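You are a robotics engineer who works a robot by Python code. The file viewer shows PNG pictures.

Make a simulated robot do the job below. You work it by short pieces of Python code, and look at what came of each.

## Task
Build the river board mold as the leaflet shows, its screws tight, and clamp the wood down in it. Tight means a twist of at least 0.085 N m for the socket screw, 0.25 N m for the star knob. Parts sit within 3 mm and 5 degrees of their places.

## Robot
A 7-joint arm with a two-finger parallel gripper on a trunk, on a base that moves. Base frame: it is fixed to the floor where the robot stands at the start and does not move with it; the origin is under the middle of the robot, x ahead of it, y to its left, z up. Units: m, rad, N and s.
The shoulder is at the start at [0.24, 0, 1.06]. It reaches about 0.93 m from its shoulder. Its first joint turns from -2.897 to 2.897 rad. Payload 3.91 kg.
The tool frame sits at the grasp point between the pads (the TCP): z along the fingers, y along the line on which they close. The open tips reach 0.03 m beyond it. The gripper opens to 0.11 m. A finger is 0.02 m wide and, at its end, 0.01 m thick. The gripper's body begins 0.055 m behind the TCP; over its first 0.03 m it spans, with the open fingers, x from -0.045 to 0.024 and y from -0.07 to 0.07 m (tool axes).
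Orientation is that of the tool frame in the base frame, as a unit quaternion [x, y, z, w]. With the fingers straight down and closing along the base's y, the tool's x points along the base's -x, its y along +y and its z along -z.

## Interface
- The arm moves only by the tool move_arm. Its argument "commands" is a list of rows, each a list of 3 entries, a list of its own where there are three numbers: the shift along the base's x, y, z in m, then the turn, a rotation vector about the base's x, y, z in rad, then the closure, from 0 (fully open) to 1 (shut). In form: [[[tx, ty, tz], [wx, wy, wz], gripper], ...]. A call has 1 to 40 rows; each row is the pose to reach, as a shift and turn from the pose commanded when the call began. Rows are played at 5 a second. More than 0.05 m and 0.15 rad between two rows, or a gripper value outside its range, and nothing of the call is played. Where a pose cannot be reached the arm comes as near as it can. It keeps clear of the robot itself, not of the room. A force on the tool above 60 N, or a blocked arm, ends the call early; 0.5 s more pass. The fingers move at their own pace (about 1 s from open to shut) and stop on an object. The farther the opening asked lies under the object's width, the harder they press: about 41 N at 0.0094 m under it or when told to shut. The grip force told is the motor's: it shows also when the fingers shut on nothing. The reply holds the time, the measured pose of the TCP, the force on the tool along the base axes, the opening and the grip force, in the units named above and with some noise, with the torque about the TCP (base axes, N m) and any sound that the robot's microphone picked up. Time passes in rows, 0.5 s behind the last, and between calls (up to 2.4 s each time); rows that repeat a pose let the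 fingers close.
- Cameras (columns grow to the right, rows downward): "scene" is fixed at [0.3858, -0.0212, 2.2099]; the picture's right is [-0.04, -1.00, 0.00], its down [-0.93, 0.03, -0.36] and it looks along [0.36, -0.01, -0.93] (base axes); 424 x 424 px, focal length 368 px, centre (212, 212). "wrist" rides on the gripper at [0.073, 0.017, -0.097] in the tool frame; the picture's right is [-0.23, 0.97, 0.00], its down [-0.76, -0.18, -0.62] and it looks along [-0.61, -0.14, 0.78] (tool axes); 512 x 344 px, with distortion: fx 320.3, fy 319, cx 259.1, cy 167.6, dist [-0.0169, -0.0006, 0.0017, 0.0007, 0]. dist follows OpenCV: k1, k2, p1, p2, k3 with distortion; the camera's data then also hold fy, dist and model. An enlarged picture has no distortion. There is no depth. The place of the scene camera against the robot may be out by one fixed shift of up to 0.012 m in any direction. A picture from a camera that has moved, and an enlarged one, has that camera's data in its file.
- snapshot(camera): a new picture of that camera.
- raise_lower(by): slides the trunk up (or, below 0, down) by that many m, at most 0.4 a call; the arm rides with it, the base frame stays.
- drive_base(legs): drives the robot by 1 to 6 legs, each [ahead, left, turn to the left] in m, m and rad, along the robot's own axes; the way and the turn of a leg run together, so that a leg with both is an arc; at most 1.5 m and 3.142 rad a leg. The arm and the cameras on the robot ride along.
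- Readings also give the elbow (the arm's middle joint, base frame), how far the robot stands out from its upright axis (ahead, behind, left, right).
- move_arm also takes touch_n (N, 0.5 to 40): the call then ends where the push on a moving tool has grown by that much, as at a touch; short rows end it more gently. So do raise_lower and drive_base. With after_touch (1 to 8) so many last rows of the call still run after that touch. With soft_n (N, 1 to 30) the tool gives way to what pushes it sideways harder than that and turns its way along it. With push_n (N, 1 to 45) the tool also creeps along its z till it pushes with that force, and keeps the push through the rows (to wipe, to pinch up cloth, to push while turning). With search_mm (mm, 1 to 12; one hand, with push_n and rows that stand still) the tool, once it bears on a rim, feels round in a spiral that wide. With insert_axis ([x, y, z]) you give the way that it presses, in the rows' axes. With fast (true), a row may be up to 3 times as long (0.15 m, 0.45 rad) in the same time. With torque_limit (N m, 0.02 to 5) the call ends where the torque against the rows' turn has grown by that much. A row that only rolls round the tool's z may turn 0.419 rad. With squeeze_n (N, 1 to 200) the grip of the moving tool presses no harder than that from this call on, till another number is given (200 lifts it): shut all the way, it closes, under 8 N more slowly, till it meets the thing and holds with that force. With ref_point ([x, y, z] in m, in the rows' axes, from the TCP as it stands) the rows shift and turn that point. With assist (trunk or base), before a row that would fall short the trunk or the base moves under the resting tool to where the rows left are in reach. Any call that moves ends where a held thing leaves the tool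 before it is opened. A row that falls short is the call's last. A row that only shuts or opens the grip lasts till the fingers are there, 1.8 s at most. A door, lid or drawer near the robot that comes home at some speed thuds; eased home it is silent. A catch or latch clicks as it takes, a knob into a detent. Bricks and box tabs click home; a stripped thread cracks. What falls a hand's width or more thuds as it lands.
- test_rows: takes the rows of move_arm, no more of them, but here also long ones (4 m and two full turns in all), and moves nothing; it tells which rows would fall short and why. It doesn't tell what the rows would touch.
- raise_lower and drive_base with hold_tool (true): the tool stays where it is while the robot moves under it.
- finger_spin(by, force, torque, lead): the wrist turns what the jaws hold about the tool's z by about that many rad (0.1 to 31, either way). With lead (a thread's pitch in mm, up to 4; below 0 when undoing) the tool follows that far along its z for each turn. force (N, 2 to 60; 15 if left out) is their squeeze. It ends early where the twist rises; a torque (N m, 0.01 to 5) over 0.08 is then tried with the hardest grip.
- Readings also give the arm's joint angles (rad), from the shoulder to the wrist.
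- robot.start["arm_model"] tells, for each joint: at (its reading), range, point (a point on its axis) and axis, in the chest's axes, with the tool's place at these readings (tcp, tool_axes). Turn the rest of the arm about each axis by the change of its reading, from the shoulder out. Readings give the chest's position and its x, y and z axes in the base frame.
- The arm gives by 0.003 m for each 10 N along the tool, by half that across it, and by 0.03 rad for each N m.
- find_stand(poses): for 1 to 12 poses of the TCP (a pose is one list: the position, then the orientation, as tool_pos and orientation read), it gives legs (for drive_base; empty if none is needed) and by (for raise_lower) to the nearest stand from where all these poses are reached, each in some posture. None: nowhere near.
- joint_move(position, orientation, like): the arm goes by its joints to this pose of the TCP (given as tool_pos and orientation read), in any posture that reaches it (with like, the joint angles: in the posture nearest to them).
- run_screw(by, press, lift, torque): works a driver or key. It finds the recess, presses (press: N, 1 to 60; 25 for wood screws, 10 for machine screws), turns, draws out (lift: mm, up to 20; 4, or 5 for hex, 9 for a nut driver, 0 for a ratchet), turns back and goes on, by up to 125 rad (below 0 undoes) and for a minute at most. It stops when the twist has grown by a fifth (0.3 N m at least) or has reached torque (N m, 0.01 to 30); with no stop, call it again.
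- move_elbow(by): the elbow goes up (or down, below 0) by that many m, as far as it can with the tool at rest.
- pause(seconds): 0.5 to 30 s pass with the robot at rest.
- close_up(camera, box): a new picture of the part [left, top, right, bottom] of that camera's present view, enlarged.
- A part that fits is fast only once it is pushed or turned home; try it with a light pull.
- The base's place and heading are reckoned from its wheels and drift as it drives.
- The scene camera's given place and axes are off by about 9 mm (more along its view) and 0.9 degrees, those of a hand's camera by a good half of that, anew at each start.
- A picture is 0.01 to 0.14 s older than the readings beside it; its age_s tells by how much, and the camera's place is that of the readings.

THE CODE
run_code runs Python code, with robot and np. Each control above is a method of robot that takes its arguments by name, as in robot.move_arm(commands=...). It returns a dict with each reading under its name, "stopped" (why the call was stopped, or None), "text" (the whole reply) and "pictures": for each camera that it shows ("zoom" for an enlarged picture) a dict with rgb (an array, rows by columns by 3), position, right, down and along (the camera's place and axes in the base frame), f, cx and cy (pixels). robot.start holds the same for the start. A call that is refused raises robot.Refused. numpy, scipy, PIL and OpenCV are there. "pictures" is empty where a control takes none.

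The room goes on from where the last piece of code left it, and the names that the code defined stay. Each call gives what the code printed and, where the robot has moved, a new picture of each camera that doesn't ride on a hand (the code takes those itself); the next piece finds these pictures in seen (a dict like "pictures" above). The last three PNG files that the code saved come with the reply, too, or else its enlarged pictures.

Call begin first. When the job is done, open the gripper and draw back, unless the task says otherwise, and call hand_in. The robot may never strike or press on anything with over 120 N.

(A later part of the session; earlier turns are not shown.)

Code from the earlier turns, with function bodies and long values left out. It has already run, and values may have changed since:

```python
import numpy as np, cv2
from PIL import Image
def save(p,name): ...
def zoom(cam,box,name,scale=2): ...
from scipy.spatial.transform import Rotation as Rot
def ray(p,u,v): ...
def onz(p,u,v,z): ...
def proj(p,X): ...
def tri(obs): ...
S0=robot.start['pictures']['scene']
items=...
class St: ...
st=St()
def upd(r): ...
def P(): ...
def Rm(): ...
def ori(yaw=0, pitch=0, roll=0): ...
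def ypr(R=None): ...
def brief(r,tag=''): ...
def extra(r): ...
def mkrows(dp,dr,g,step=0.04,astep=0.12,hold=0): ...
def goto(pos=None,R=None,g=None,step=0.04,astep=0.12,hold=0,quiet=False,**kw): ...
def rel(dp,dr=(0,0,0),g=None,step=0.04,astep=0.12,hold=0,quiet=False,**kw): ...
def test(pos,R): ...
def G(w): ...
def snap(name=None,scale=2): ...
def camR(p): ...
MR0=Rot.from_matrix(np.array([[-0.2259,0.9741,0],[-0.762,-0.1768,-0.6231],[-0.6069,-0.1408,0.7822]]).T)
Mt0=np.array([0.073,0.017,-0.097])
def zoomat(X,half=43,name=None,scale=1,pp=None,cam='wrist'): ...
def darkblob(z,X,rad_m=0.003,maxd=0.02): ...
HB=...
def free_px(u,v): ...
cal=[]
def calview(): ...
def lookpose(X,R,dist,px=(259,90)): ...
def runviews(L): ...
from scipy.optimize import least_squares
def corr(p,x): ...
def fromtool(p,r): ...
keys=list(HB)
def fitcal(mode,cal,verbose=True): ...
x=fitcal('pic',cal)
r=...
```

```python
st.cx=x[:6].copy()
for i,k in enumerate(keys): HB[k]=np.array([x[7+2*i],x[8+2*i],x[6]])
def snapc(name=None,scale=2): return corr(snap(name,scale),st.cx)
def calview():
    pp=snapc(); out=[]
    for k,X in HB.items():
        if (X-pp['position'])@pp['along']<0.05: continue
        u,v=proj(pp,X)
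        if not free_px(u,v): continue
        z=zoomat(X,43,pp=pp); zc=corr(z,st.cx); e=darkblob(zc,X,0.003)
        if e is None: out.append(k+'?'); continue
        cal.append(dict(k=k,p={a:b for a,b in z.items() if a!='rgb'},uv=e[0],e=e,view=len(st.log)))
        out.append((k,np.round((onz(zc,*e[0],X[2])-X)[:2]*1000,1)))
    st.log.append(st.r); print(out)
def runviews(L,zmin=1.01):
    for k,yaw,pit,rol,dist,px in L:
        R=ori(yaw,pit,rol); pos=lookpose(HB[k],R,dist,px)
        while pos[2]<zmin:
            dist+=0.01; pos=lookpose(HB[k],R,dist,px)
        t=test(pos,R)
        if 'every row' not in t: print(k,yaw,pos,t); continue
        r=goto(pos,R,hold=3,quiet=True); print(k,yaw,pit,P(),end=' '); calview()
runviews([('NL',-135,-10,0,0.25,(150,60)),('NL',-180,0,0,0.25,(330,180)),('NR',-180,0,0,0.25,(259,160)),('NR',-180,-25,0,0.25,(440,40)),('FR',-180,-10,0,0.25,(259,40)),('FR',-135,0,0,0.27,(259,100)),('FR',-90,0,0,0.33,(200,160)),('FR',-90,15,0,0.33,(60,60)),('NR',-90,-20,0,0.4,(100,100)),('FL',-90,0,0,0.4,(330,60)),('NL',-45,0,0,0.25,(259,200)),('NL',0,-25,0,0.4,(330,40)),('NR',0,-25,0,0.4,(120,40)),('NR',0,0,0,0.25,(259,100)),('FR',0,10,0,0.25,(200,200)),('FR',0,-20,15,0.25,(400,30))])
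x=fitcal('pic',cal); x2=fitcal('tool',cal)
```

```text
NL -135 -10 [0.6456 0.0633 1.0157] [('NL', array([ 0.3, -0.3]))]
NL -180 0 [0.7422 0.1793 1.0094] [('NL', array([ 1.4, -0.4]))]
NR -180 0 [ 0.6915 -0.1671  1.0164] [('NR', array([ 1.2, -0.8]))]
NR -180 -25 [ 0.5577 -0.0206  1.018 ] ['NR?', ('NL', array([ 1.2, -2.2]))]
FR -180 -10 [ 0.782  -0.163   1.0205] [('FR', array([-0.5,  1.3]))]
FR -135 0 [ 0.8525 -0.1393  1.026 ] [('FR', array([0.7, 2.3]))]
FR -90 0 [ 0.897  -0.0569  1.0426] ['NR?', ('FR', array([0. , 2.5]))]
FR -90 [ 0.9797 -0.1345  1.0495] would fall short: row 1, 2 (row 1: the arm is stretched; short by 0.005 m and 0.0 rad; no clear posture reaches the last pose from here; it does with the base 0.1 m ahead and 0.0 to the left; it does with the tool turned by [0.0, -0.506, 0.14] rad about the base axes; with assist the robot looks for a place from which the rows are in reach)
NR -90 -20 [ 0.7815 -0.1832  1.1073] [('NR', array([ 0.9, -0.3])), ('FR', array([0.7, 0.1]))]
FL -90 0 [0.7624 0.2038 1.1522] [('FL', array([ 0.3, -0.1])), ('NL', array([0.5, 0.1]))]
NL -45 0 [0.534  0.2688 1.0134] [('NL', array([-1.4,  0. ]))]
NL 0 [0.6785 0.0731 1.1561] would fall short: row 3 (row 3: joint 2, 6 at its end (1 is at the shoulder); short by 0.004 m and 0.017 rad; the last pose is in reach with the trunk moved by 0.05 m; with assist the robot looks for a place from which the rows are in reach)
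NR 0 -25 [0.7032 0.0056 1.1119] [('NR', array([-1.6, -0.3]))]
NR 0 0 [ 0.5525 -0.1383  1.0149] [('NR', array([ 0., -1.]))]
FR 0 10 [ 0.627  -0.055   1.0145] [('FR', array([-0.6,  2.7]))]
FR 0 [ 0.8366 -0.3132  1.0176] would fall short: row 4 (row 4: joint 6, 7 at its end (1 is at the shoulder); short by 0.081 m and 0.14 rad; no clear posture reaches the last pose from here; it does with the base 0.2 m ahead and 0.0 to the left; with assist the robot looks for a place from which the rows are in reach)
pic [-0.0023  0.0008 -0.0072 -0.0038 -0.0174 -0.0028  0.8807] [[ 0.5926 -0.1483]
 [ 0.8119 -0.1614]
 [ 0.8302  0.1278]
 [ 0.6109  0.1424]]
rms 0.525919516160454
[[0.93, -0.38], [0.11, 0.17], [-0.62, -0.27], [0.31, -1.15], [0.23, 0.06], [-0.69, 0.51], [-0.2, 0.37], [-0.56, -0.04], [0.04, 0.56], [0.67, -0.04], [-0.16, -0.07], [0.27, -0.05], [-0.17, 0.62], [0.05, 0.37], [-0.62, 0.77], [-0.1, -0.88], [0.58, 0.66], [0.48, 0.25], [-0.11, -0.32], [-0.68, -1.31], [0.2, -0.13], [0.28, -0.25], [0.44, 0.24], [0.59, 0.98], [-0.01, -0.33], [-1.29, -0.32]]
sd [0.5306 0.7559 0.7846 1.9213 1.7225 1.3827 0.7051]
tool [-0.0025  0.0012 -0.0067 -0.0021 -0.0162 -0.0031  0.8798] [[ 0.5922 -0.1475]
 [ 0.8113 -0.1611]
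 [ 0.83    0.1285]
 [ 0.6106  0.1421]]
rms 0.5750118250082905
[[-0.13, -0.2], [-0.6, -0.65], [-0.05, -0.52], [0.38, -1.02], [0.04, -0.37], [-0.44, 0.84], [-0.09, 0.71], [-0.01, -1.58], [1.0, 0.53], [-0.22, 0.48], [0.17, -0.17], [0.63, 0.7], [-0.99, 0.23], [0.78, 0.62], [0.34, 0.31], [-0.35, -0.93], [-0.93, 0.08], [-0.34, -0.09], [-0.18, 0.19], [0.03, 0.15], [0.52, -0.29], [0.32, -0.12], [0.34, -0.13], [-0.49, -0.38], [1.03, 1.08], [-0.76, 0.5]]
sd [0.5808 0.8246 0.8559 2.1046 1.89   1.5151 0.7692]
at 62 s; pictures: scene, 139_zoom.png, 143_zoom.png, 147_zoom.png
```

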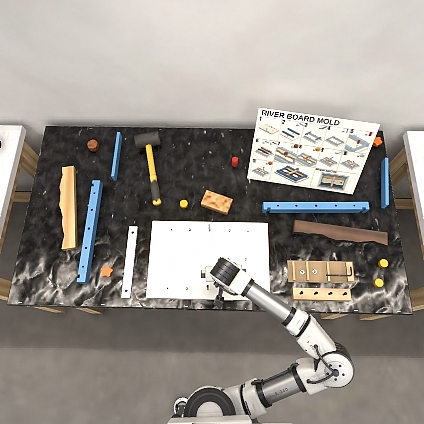

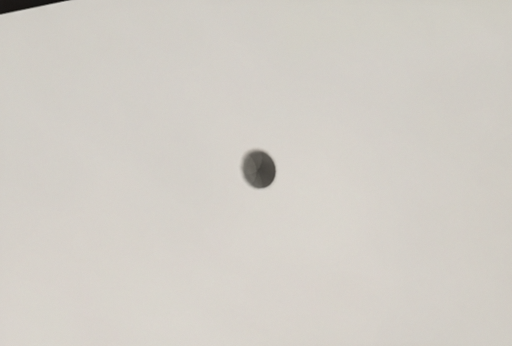

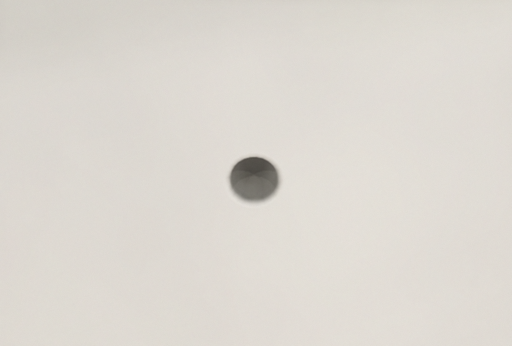

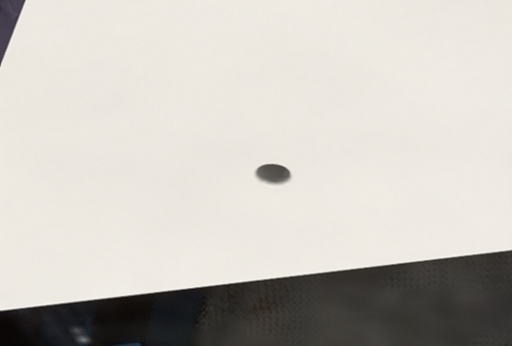

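```python
st.cx=(x[:6]+x2[:6])/2
xm=(x+x2)/2
for i,k in enumerate(keys): HB[k]=np.array([xm[7+2*i],xm[8+2*i],xm[6]])
from PIL import ImageDraw
def toolfrom(p):
    # tool pose implied by an (uncorrected) picture pose
    R=Rot.from_matrix(camR(p))*MR0.inv(); return np.array(p['position'])-R.apply(Mt0),R
def draw(z,name,pts=(),lines=(),scale=2,col=(255,0,0)):
    im=Image.fromarray(z['rgb']); im=im.resize((im.width*scale,im.height*scale),Image.LANCZOS); d=ImageDraw.Draw(im)
    f=lambda X:tuple((proj(z,X)+0.5)*scale-0.5)
    for X in pts:
        u,v=f(X); d.line([u-7,v,u+7,v],fill=col); d.line([u,v-7,u,v+7],fill=col)
    for L in lines: d.line([f(X) for X in L],fill=(0,255,0))
    im.save(name)
goto([0.66,-0.02,1.02],ori(0),g=1.0,hold=8)
def fingerpic(name):
    p0=snap(); T,R=toolfrom(p0); pp=corr(p0,st.cx); w=st.r['opening']/2
    z=corr(zoomat(T+R.apply([0,0,0.015]),110,pp=pp),st.cx)
    L=[[T+R.apply(q) for q in [[0.01,s*w,-0.01],[0.01,s*w,0.03],[-0.01,s*w,0.03],[-0.01,s*w,-0.01]]] for s in (-1,1)]
    draw(z,name,[T],L); return z
fingerpic('a.png')
rel([0,0,0],g=G(0.03),hold=8)
fingerpic('b.png')
```

```text
t 64.3 pos [ 0.6606 -0.0235  1.02  ] ypr [-0.23 -0.11 -0.11] F [-0.7, -0.2, 0.8] T [-0.02, -0.01, 0.01] open 0.0 gf 31.1  mean force: [0.08, -0.07, -0.06] | joints allow a turn about the tool's z of: [5.236, -0.873]
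 t 66.9 pos [ 0.6606 -0.0235  1.02  ] ypr [-0.23 -0.11 -0.11] F [0.1, 0.2, -0.9] T [0.02, 0.03, -0.01] open 0.0299 gf 0.2  mean force: [-0.11, 0.04, 0.11] | joints allow a turn about the tool's z of: [5.236, -0.873]
at 67 s; pictures: scene, a.png, b.png
```

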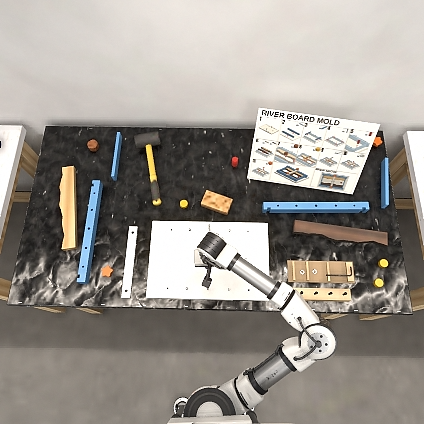

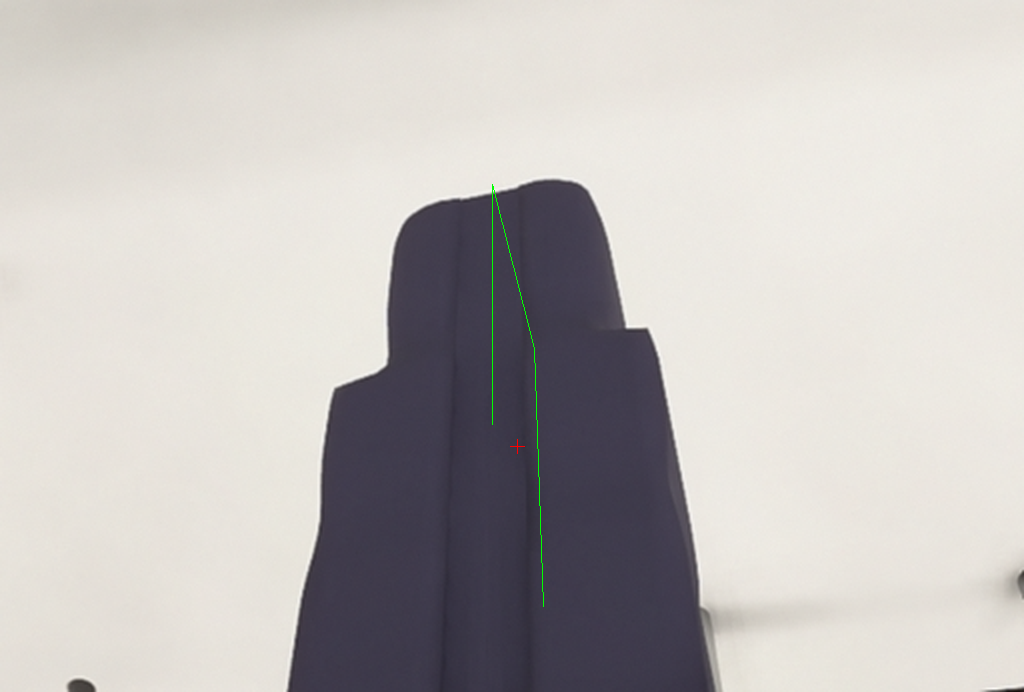

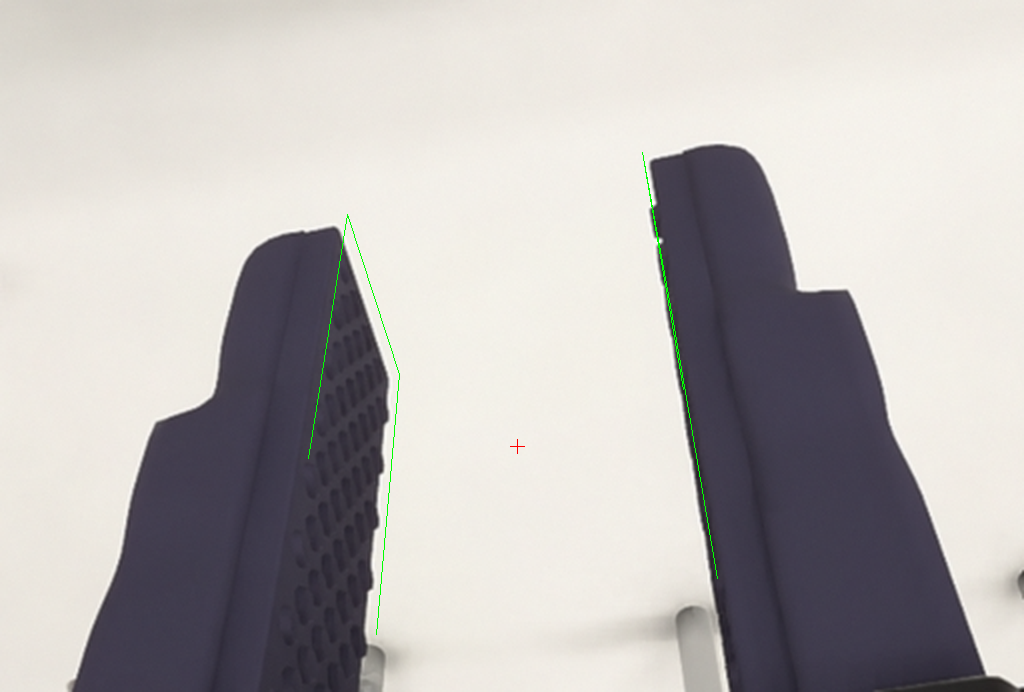

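```python
def projN(p,X):
    X=X-np.array(p['position']); c=X@camR(p); x,y=c[...,0]/c[...,2],c[...,1]/c[...,2]
    if p.get('dist') is not None:
        k1,k2,p1,p2,k3=p['dist']; r2=x*x+y*y; s=1+k1*r2+k2*r2*r2+k3*r2**3
        x,y=x*s+2*p1*x*y+p2*(r2+2*x*x), y*s+p1*(r2+2*y*y)+2*p2*x*y
    bad=c[...,2]<=0.01
    return np.where(bad,-1e4,p['cx']+p['f']*x),np.where(bad,-1e4,p['cy']+p.get('fy',p['f'])*y)
def axes(yaw):
    a=np.radians(yaw); return np.array([np.cos(a),np.sin(a),0]),np.array([-np.sin(a),np.cos(a),0])
def ortho(pics,c,size,name=None,res=None,yaw=0,grid=0.01,marks=(),gamma=1.0):
    # up = local +u, left = local +v ; size=(along u, along v); labels in mm from c
    if isinstance(pics,dict): pics=[pics]
    c=np.array(c,float); eu,ev=axes(yaw); res=res or max(size)/1000
    H,W=int(size[0]/res),int(size[1]/res)
    uu=(H/2-np.arange(H))*res; vv=(W/2-np.arange(W))*res
    X=c+uu[:,None,None]*eu+vv[None,:,None]*ev
    out=np.zeros((H,W,3),np.uint8)
    for p in pics:
        u,v=projN(p,X); h,w=p['rgb'].shape[:2]
        im=cv2.remap(p['rgb'],u.astype(np.float32),v.astype(np.float32),cv2.INTER_CUBIC,borderMode=cv2.BORDER_REPLICATE)
        m=(u>=0)&(u<=w-1)&(v>=0)&(v<=h-1); out[m]=im[m]
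    if name:
        o=out if gamma==1 else (255*(out/255.)**gamma).astype(np.uint8)
        im=Image.fromarray(o); d=ImageDraw.Draw(im,'RGBA')
        if grid:
            for k in range(-100,101):
                y=H/2-k*grid/res; xx=W/2-k*grid/res; col=(255,0,0,150) if k==0 else (0,255,0,60)
                if 0<=y<H: d.line([0,y,W,y],fill=col); d.text((2,y-11),str(round(k*grid*1000)),fill=(255,0,255,255))
                if 0<=xx<W: d.line([xx,0,xx,H],fill=col); d.text((xx+2,2),str(round(k*grid*1000)),fill=(255,0,255,255))
        for m in marks:
            q=np.array(m)-c; y=H/2-q@eu/res; xx=W/2-q@ev/res; d.line([xx-6,y,xx+6,y],fill=(255,255,0,255)); d.line([xx,y-6,xx,y+6],fill=(255,255,0,255))
        im.save(name)
    return out
def zc(X,half=43,name=None,scale=1,pp=None):
    return corr(zoomat(np.array(X,float),half,name,scale,pp=pp or snapc()),st.cx)
def tiles(nx=3,ny=2,top=0,bot=260):
    out=[]; w=512//nx+10; h=int(w*344/512)
    for j in range(ny):
        for i in range(nx):
            l=int(round(i*(512-w)/max(nx-1,1))); t=int(round(top+j*(bot-top-h)/max(ny-1,1)))
            out.append(corr(robot.close_up(camera='wrist',box=[l,t,l+w,t+h])['pictures']['zoom'],st.cx))
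    return out
MC=np.mean([HB[k] for k in keys],0); 
dv=(HB['NL']-HB['NR']+HB['FL']-HB['FR'])/2; du=(HB['FR']-HB['NR']+HB['FL']-HB['NL'])/2
print(MC,np.degrees(np.arctan2(-dv[0],dv[1])),np.degrees(np.arctan2(du[1],du[0])),np.linalg.norm(du),np.linalg.norm(dv))
MY=-3.6
def M(u,v,h=0): 
    eu,ev=axes(MY); return MC+u*eu+v*ev+np.array([0,0,h])
def toM(X):
    eu,ev=axes(MY); q=np.array(X)-MC; return np.array([q@eu,q@ev,q[2]])
goto([0.66,-0.02,1.02],ori(0),g=0,hold=4)
pp=snapc()
z=zc(M(0.11,0,0.03),60,pp=pp)
draw(z,'a.png',[M(0.11,0,h) for h in np.arange(0,0.101,0.01)])
z=zc(M(0.11,0.075,0.0),43,pp=pp)
draw(z,'b.png',[M(0.11,0.075,h) for h in np.arange(0,0.031,0.01)])
z=zc(M(0.0,-0.135,0.0),43,pp=pp)
draw(z,'c.png',[M(0.0,-0.135,h) for h in np.arange(0,0.031,0.01)])
```

```text
[ 0.7112 -0.0097  0.8802] -3.639244033195751 -3.5782992579294133 0.21969736090854675 0.2903804660404658
 t 68.0 pos [ 0.66   -0.018   1.0206] ypr [-0.23  0.34 -0.11] F [0.5, -0.5, 0.6] T [0.02, 0.01, 0.06] open 0.1095 gf 0.1  mean force: [-0.09, 0.31, 0.14] | joints allow a turn about the tool's z of: [5.236, -0.873]
at 68 s; pictures: scene, a.png, b.png, c.png
```

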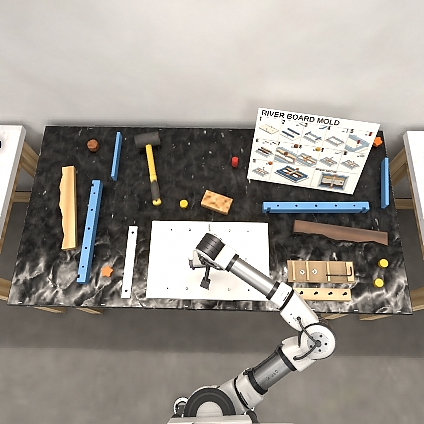

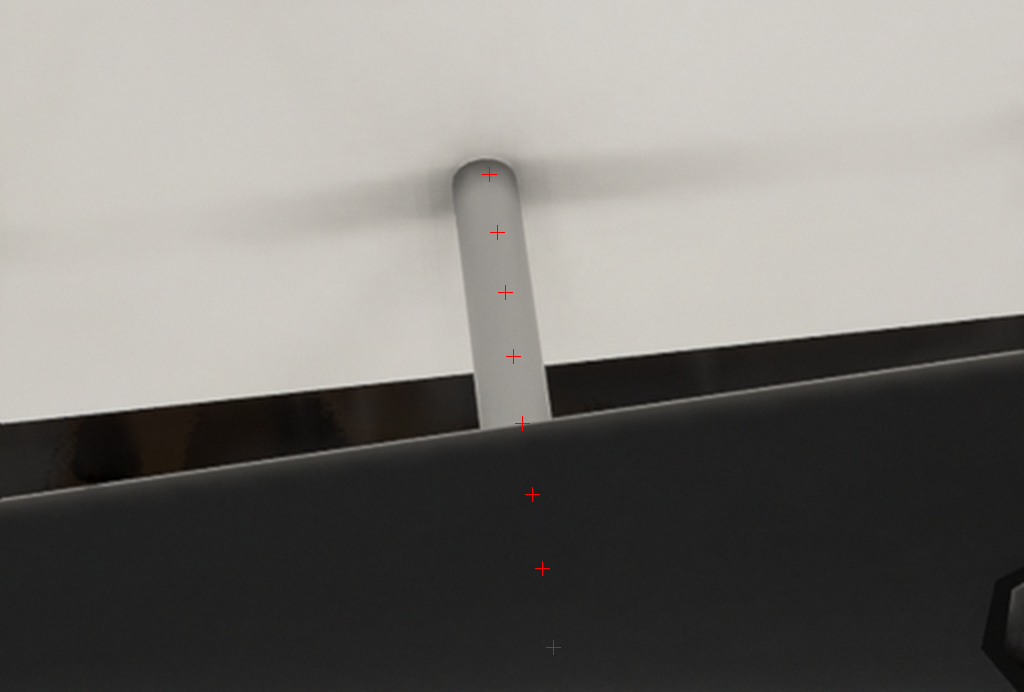

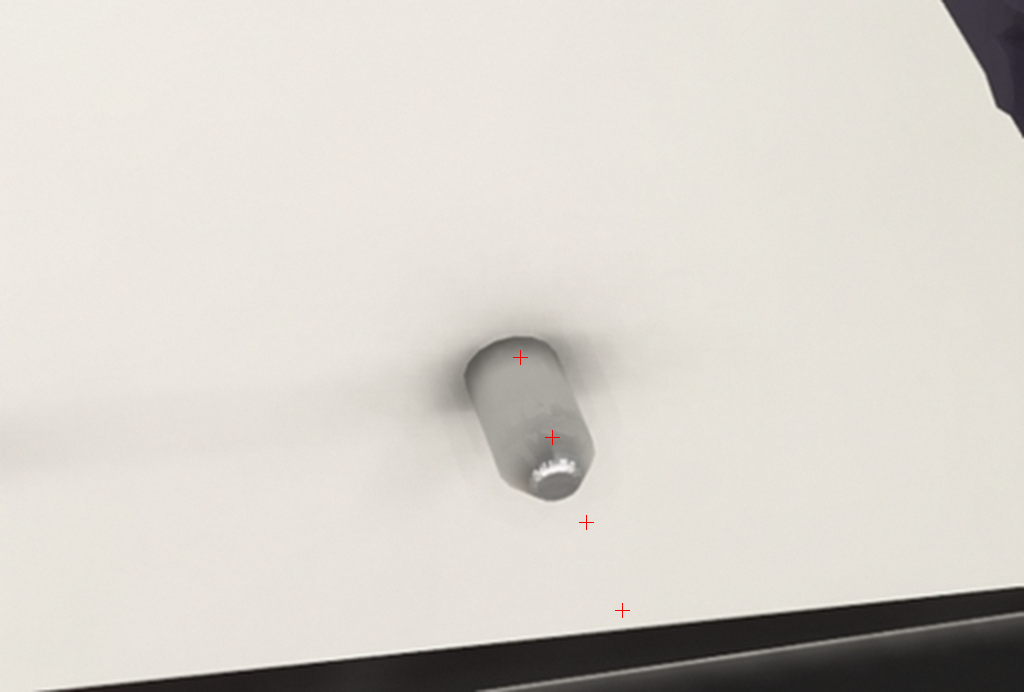

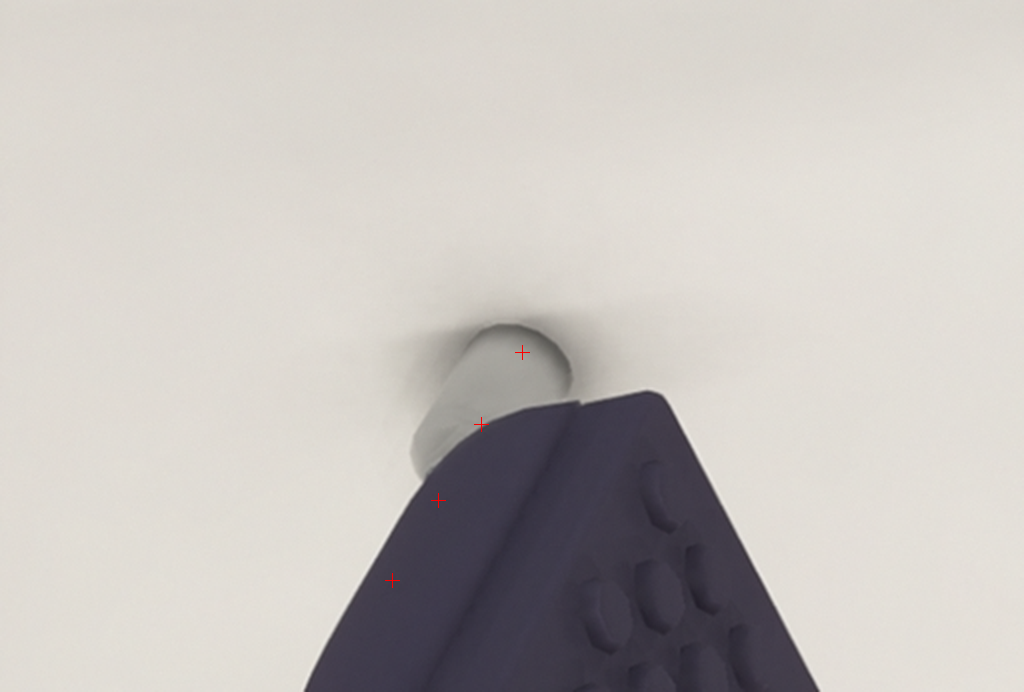

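```python
goto([0.76,0.0,1.04],ori(0),hold=3)
pp=snapc()
z=zc(M(0.11,0,0.035),75,pp=pp)
draw(z,'a.png',[M(0.111,0,h) for h in np.arange(0,0.101,0.01)])
for k,(u,v) in items.items(): print(k,onz(S0,u,v,0.885),end='; ')
goto([0.80,-0.40,1.08],ori(0),hold=3); print(st.r['elbow'])
pp=snapc('b.png')
```

```text
t 69.3 pos [ 0.7591 -0.0012  1.04  ] ypr [ 0.34 -0.34  0.  ] F [0.0, -0.8, 0.7] T [0.02, 0.03, -0.02] open 0.1095 gf 0.0  mean force: [0.88, -0.39, 0.32] | joints allow a turn about the tool's z of: [5.411, -0.698]
cookie [1.2141 0.4464 0.885 ]; endL [1.1631 0.344  0.885 ]; wood_light [0.9388 0.5147 0.885 ]; wallL [0.8417 0.4272 0.885 ]; knobL [0.6821 0.3503 0.885 ]; bar [0.7127 0.2701 0.885 ]; yel1 [0.94   0.0686 0.885 ]; red [ 1.1182 -0.1407  0.885 ]; wallR [ 0.9094 -0.4437  0.885 ]; endR [ 1.0024 -0.7367  0.885 ]; knobR [ 1.1917 -0.7422  0.885 ]; wood_dark [ 0.8006 -0.5199  0.885 ]; yel2 [ 0.6764 -0.6581  0.885 ]; yel3 [ 0.6061 -0.6275  0.885 ]; wash1 [ 0.6536 -0.3586  0.885 ]; wash2 [ 0.6539 -0.4035  0.885 ]; key [ 0.638  -0.4936  0.885 ]; screw1 [ 0.5786 -0.3482  0.885 ]; screw4 [ 0.5715 -0.5026  0.885 ]; baseFL [0.8713 0.1892 0.885 ]; baseFR [ 0.8461 -0.2511  0.885 ]; baseNR [ 0.5565 -0.2321  0.885 ]; baseNL [0.5805 0.2058 0.885 ]; tabNL [0.5769 0.694  0.885 ]; tabNR [ 0.4999 -0.7241  0.885 ]; tabFL [1.3143 0.6513 0.885 ]; tabFR [ 1.2446 -0.7698  0.885 ];  t 71.7 pos [ 0.7859 -0.2758  1.0685] ypr [-0.34  0.34  0.34] F [0.2, -0.1, -0.6] T [-0.02, -0.03, 0.01] open 0.1095 gf 0.1  out of reach, approached as far as the arm can: row 8 (row 8: joint 7 at its end (1 is at the shoulder); short by 0.014 m and 0.0 rad) | joints allow a turn about the tool's z of: [5.934, 0.0]
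[0.4484, -0.2836, 1.1446]
at 72 s; pictures: scene, a.png, b.png
```

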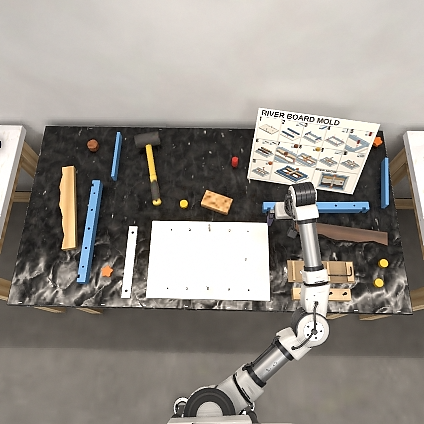

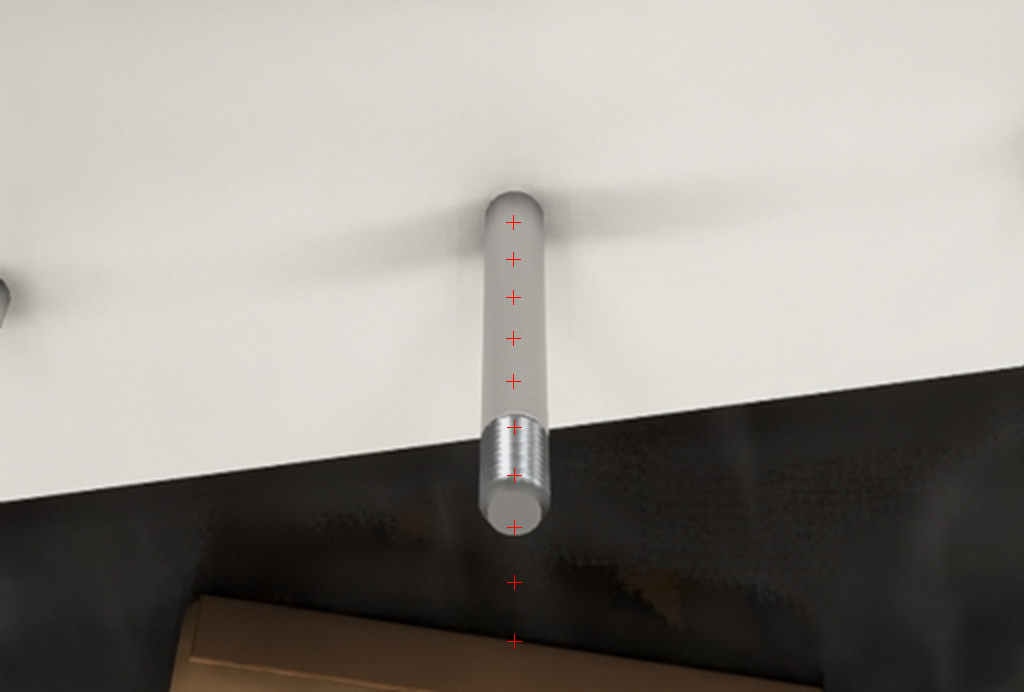

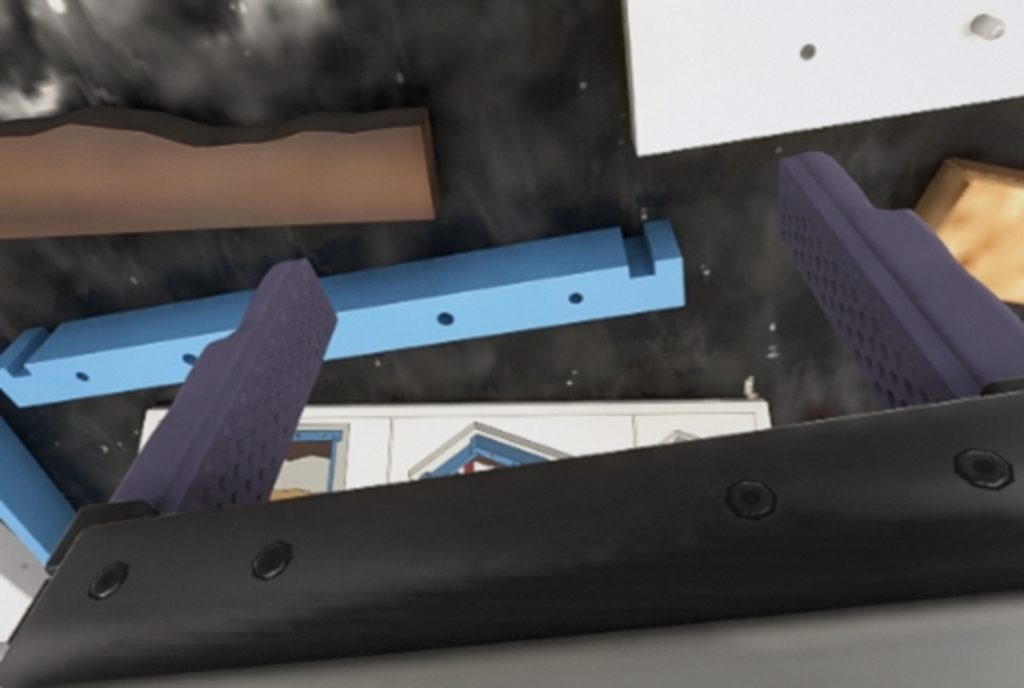

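```python
print([extra(r) for r in st.log if 'sound' in r['text'] or 'heard' in r['text']])
R=ori(-25,25); print(test([0.86,-0.33,1.12],R))
goto([0.86,-0.33,1.12],R,hold=3); print(st.r['elbow'])
pp=snapc('b.png')
```

```text
[]
every row is in reach
 t 73.5 pos [ 0.8583 -0.3302  1.1185] ypr [-24.89  24.54  -0.27] F [0.6, 0.7, -0.2] T [-0.02, 0.02, 0.03] open 0.1095 gf 0.0  mean force: [0.15, -0.27, 0.03] | joints allow a turn about the tool's z of: [5.76, -0.175]
[0.4496, -0.2761, 1.1637]
at 74 s; pictures: scene, b.png
```

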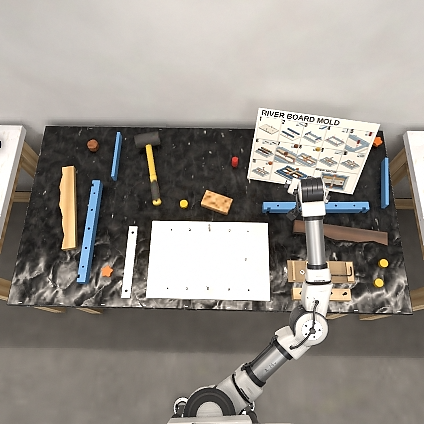

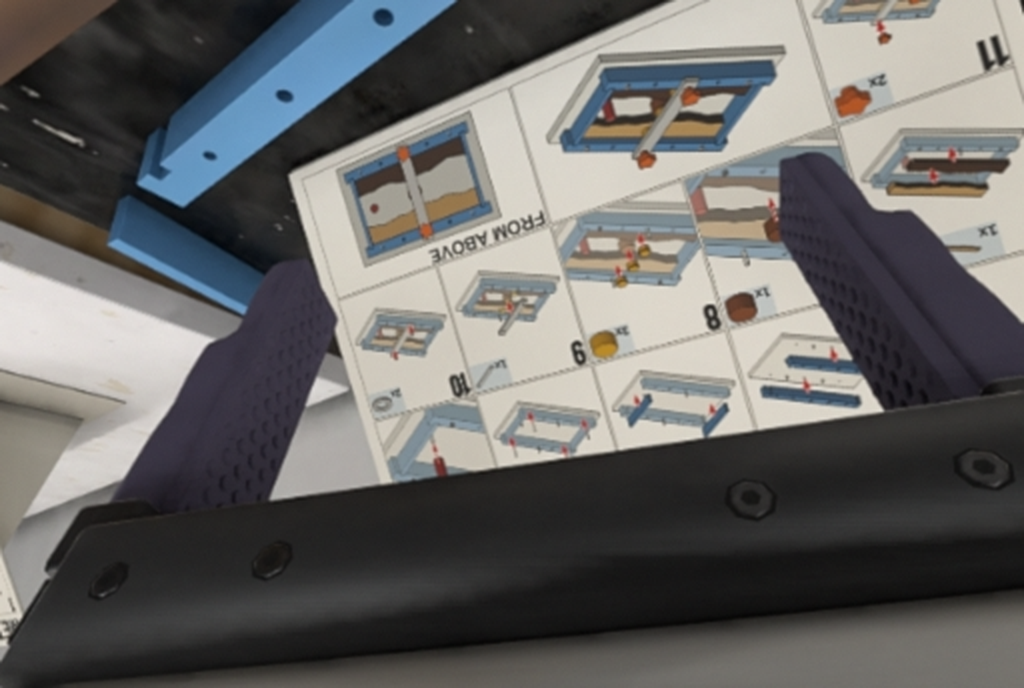

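```python
def zrot(box,name,ang=180,scale=2):
    z=robot.close_up(camera='wrist',box=box)['pictures']['zoom']
    im=Image.fromarray(z['rgb']); im=im.resize((im.width*scale,im.height*scale),Image.LANCZOS).rotate(ang); im.save(name); return z
LZ=zrot([148,52,274,137],'a.png')
LZ2=zrot([268,12,398,99],'b.png')
LZ3=zrot([268,90,368,157],'c.png')
```

```text
at 74 s; pictures: a.png, b.png, c.png
```

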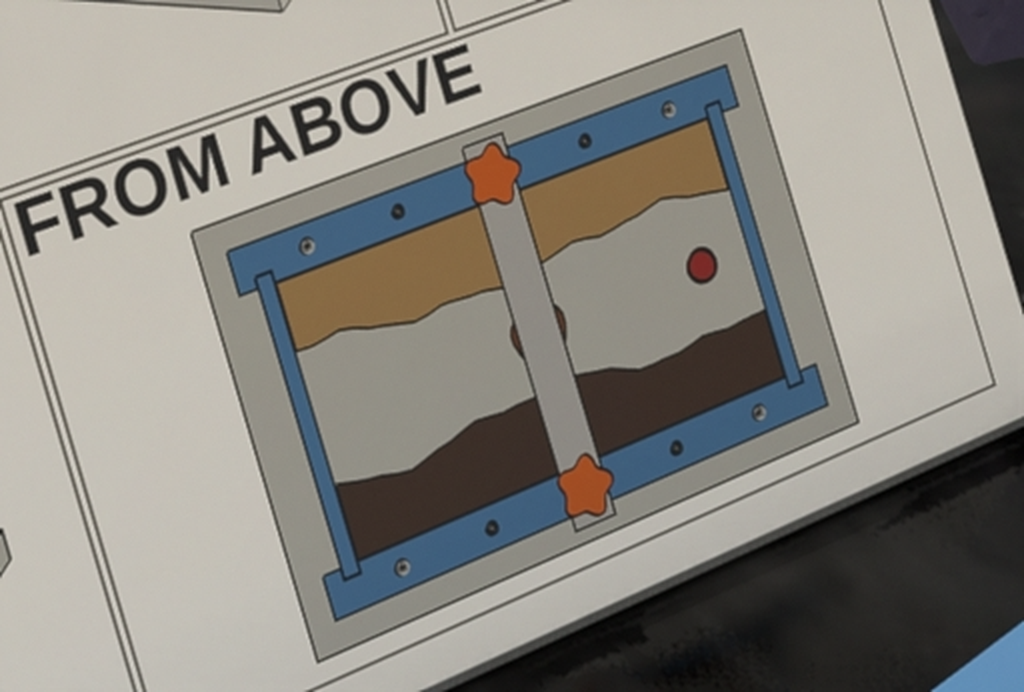

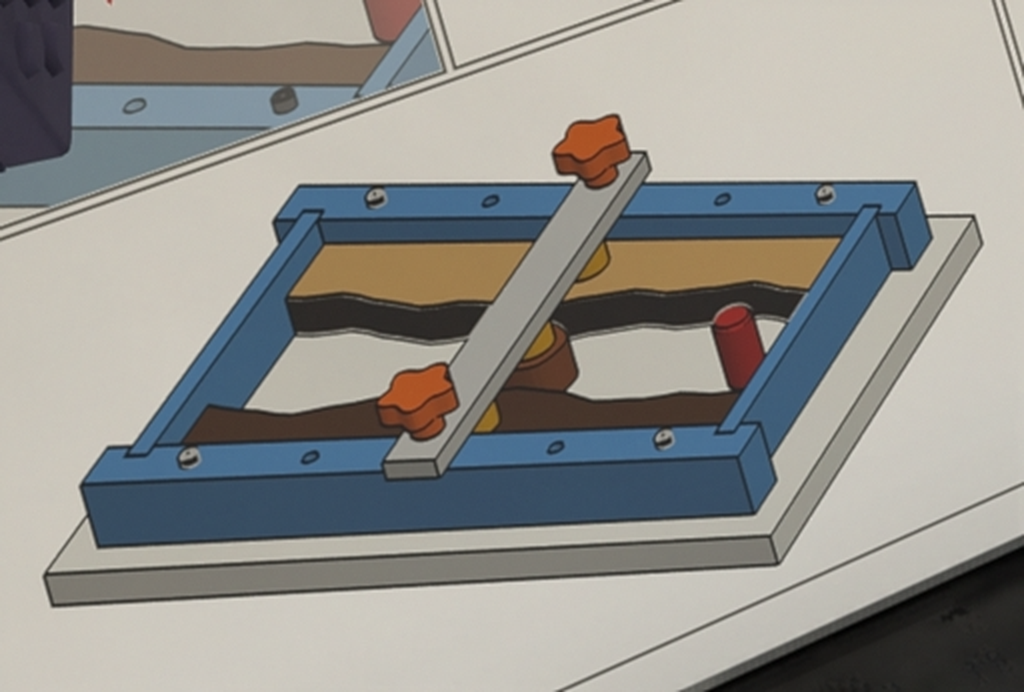

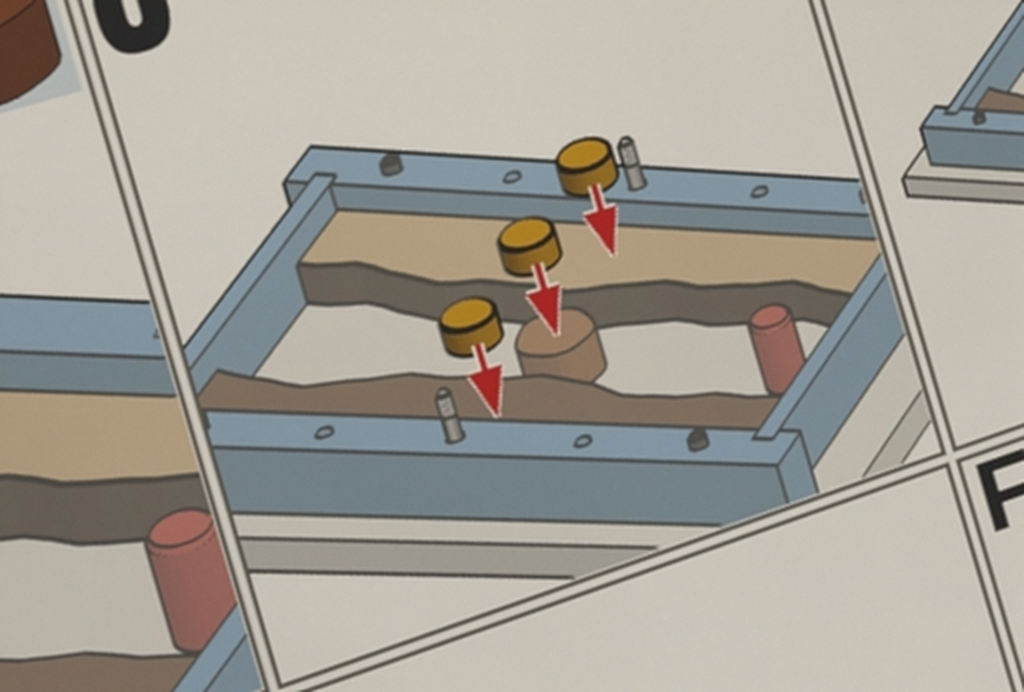

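```python
im=np.array(Image.open('a.png')); Image.open('a.png').save('leaf_top.png'); Image.open('b.png').save('leaf_fin.png'); Image.open('c.png').save('leaf_8.png')
src=np.float32([[307,246],[669,109],[759,412],[403,568]]); s=2.5
dst=np.float32([[600-145*s,400-110*s],[600+145*s,400-110*s],[600+145*s,400+110*s],[600-145*s,400+110*s]])
Hm=cv2.getPerspectiveTransform(src,dst); o=cv2.warpPerspective(im,Hm,(1200,800),flags=cv2.INTER_CUBIC)
LEAF=o.copy()
I=Image.fromarray(o); d=ImageDraw.Draw(I,'RGBA')
for k in range(-24,25,2):
    d.line([600+k*10*s,0,600+k*10*s,800],fill=(0,255,0,70)); d.text((602+k*10*s,2),str(-k*10),fill=(255,0,255,255))
    d.line([0,400+k*10*s,1200,400+k*10*s],fill=(0,255,0,70)); d.text((2,390+k*10*s),str(-k*10),fill=(255,0,255,255))
I.save('a.png')
```

```text
at 74 s; pictures: leaf_fin.png, leaf_8.png, a.png
```

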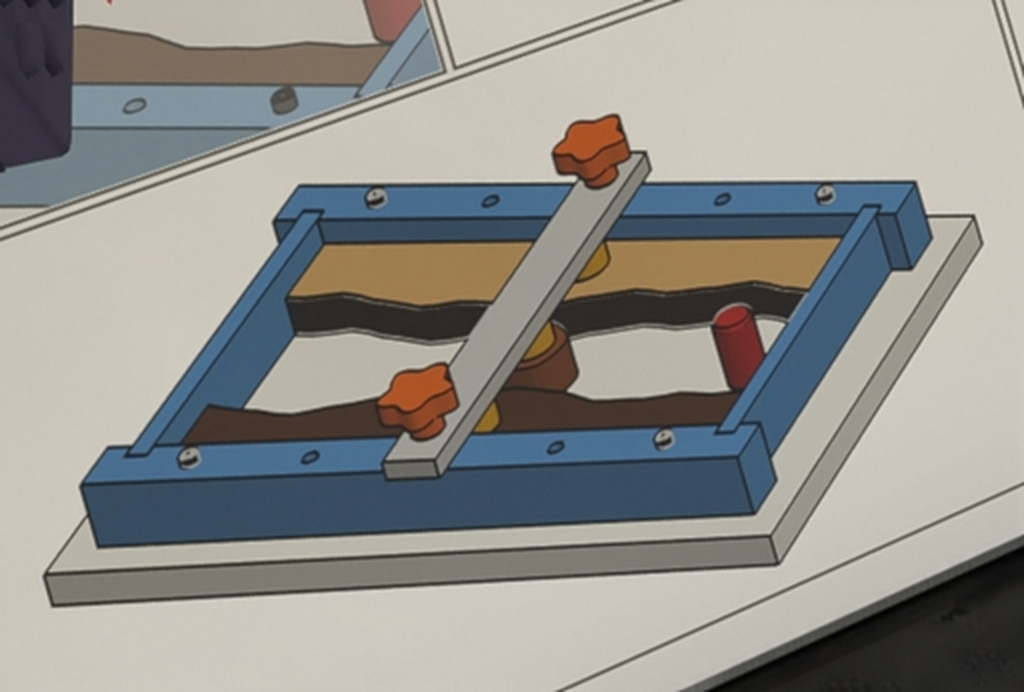

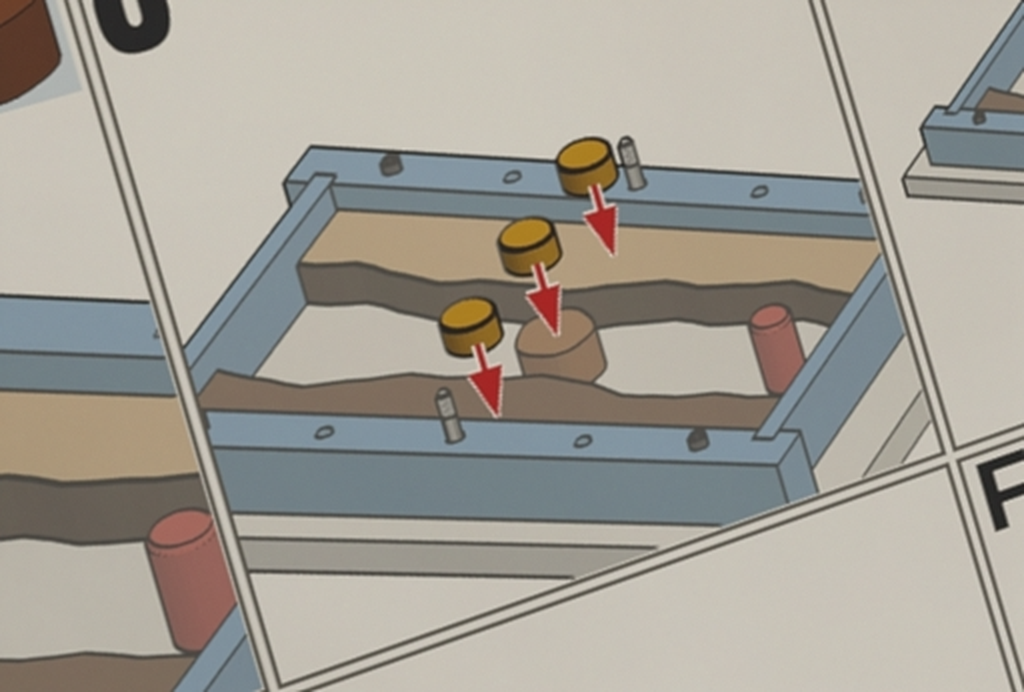

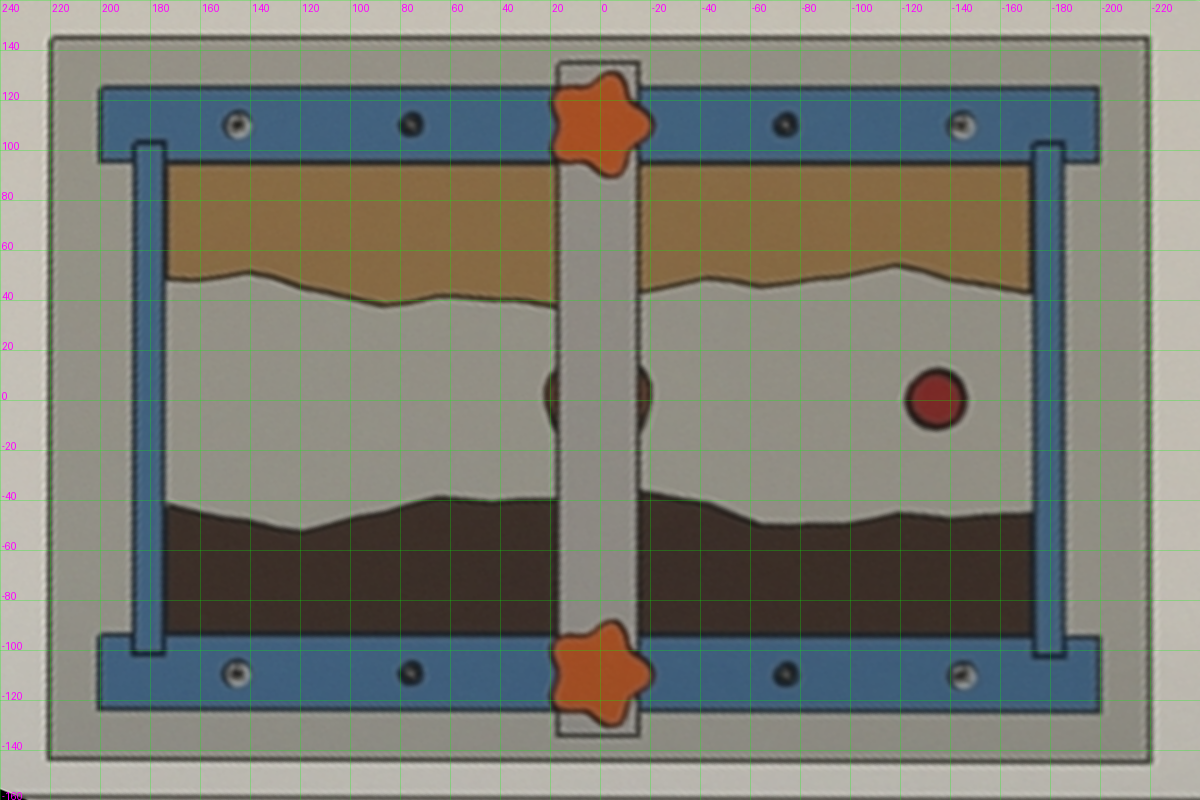

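```python
goto([0.70,-0.22,1.10],ori(-93.6),hold=1)
def drive(legs,**kw):
    r=upd(robot.drive_base(legs=legs,**kw)); brief(r); print('base',r['robot x, y, heading'],'chest',r['chest position'],'elbow',r['elbow']); return r
drive([[0.06,-0.2,0]])
print(test([0.909,-0.444,0.90],ori(-92)))
print(test(M(-0.11,-0.145,0.05),ori(-93.6)))
print(test(M(0.11,0.145,0.05),ori(-93.6)))
```

```text
t 76.3 pos [ 0.7017 -0.221   1.0996] ypr [-93.81   0.32   0.17] F [-0.2, -0.1, 0.6] T [0.03, 0.02, -0.01] open 0.1095 gf 0.1  joints allow a turn about the tool's z of: [1.222, -1.92]
 t 78.6 pos [ 0.7623 -0.4207  1.101 ] ypr [-93.97   0.4    0.1 ] F [-0.2, 0.0, -0.6] T [-0.02, -0.01, 0.04] open 0.1095 gf 0.1  
base [0.0582, -0.2011, -0.001] chest [0.2019, -0.1984, 1.0598] elbow [0.4301, -0.5125, 1.1909]
every row is in reach
every row is in reach
every row is in reach
at 79 s; pictures: scene
```

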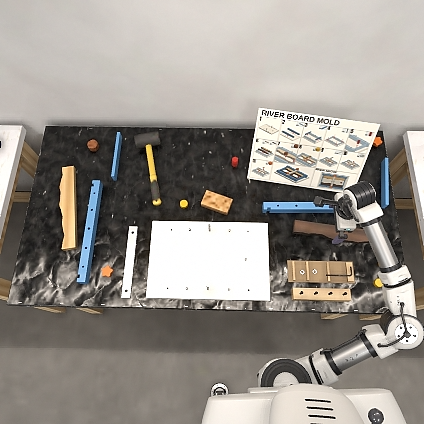

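```python
def findholes(views,zmin=1.0):
    obs=[]
    for k,yaw,dist,px in views:
        X=M({'N':-0.11,'F':0.11}[k[0]],{'R':-0.145,'L':0.145}[k[1]])
        R=ori(yaw); pos=lookpose(X,R,dist,px)
        while pos[2]<zmin: dist+=0.01; pos=lookpose(X,R,dist,px)
        goto(pos,R,g=0,hold=3,quiet=True); pp=snapc()
        for kk in keys:
            X=M({'N':-0.11,'F':0.11}[kk[0]],{'R':-0.145,'L':0.145}[kk[1]])
            if (X-pp['position'])@pp['along']<0.05 or not free_px(*proj(pp,X)): continue
            z=zc(X,43,pp=pp); e=darkblob(z,X,0.003)
            if e is None: print(kk,'?'); continue
            Y=onz(z,*e[0],MC[2]); obs.append((kk,Y)); print(kk,yaw,np.round((toM(Y)-toM(X))[:2]*1000,1),round(np.linalg.norm(Y-pp['position']),3))
    return obs
obs=findholes([('NR',-93.6,0.25,(259,100)),('FR',-93.6,0.25,(259,100)),('FL',-93.6,0.25,(259,40)),('NL',-93.6,0.25,(259,40))])
goto(M(0,0.0,0.12),ori(-93.6),g=1,hold=5)
goto(M(0,0.0,0.045),hold=1)
r=rel([0,0,-0.025],step=0.002,touch_n=2.5); 
r=upd(robot.pause(seconds=0.6)); brief(r); print(toolfrom(snap())[0])
rel([0,0,0.08])
```

```text
NR -93.6 [ 1.7 -1.8] 0.256
NR ?
FR -93.6 [ 1.4 -2.1] 0.26
FL -93.6 [ 2.3 -3.3] 0.257
NL ?
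NL -93.6 [ 2.6 -0.4] 0.258
 t 89.3 pos [ 0.7089 -0.0083  0.9987] ypr [-93.56  -0.08  -0.08] F [1.0, -1.4, -0.7] T [-0.01, 0.01, 0.04] open 0.0 gf 31.7  mean force: [0.19, -0.63, 0.1] | joints allow a turn about the tool's z of: [3.142, -2.967]
 t 90.3 pos [ 0.71   -0.0095  0.9251] ypr [-93.65  -0.08  -0.08] F [0.5, 0.0, 0.4] T [0.01, 0.04, -0.01] open 0.0 gf 31.9  joints allow a turn about the tool's z of: [3.142, -2.793]
 t 92.9 pos [ 0.7115 -0.0109  0.9096] ypr [-93.56  -0.08  -0.08] F [0.4, 0.8, 0.0] T [0.0, 0.01, 0.03] open 0.0 gf 31.5 STOP:stopped in row 11: the force on the tool changed by as much as was asked; the commanded pose now lies on the row's line, as far along as the tool got joints allow a turn about the tool's z of: [3.142, -2.793] | stopped in row 11: the force on the tool changed by as much as was asked; the commanded pose now lies on the row's line, as far along as the tool got
 t 93.5 pos [ 0.7115 -0.0109  0.9096] ypr [-93.56  -0.08  -0.08] F [-0.3, 0.4, 0.3] T [0.01, -0.01, 0.02] open 0.0 gf 32.1  mean force: [-0.33, -0.08, 0.45]
[ 0.7123 -0.0109  0.9116]
 t 94.4 pos [ 0.7098 -0.0068  0.9917] ypr [-93.56  -0.08  -0.08] F [-0.7, -0.7, -0.5] T [-0.01, 0.0, 0.0] open 0.0 gf 32.2  joints allow a turn about the tool's z of: [3.142, -2.793]
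at 94 s; pictures: scene, 191_zoom.png, 192_zoom.png, 195_zoom.png
```

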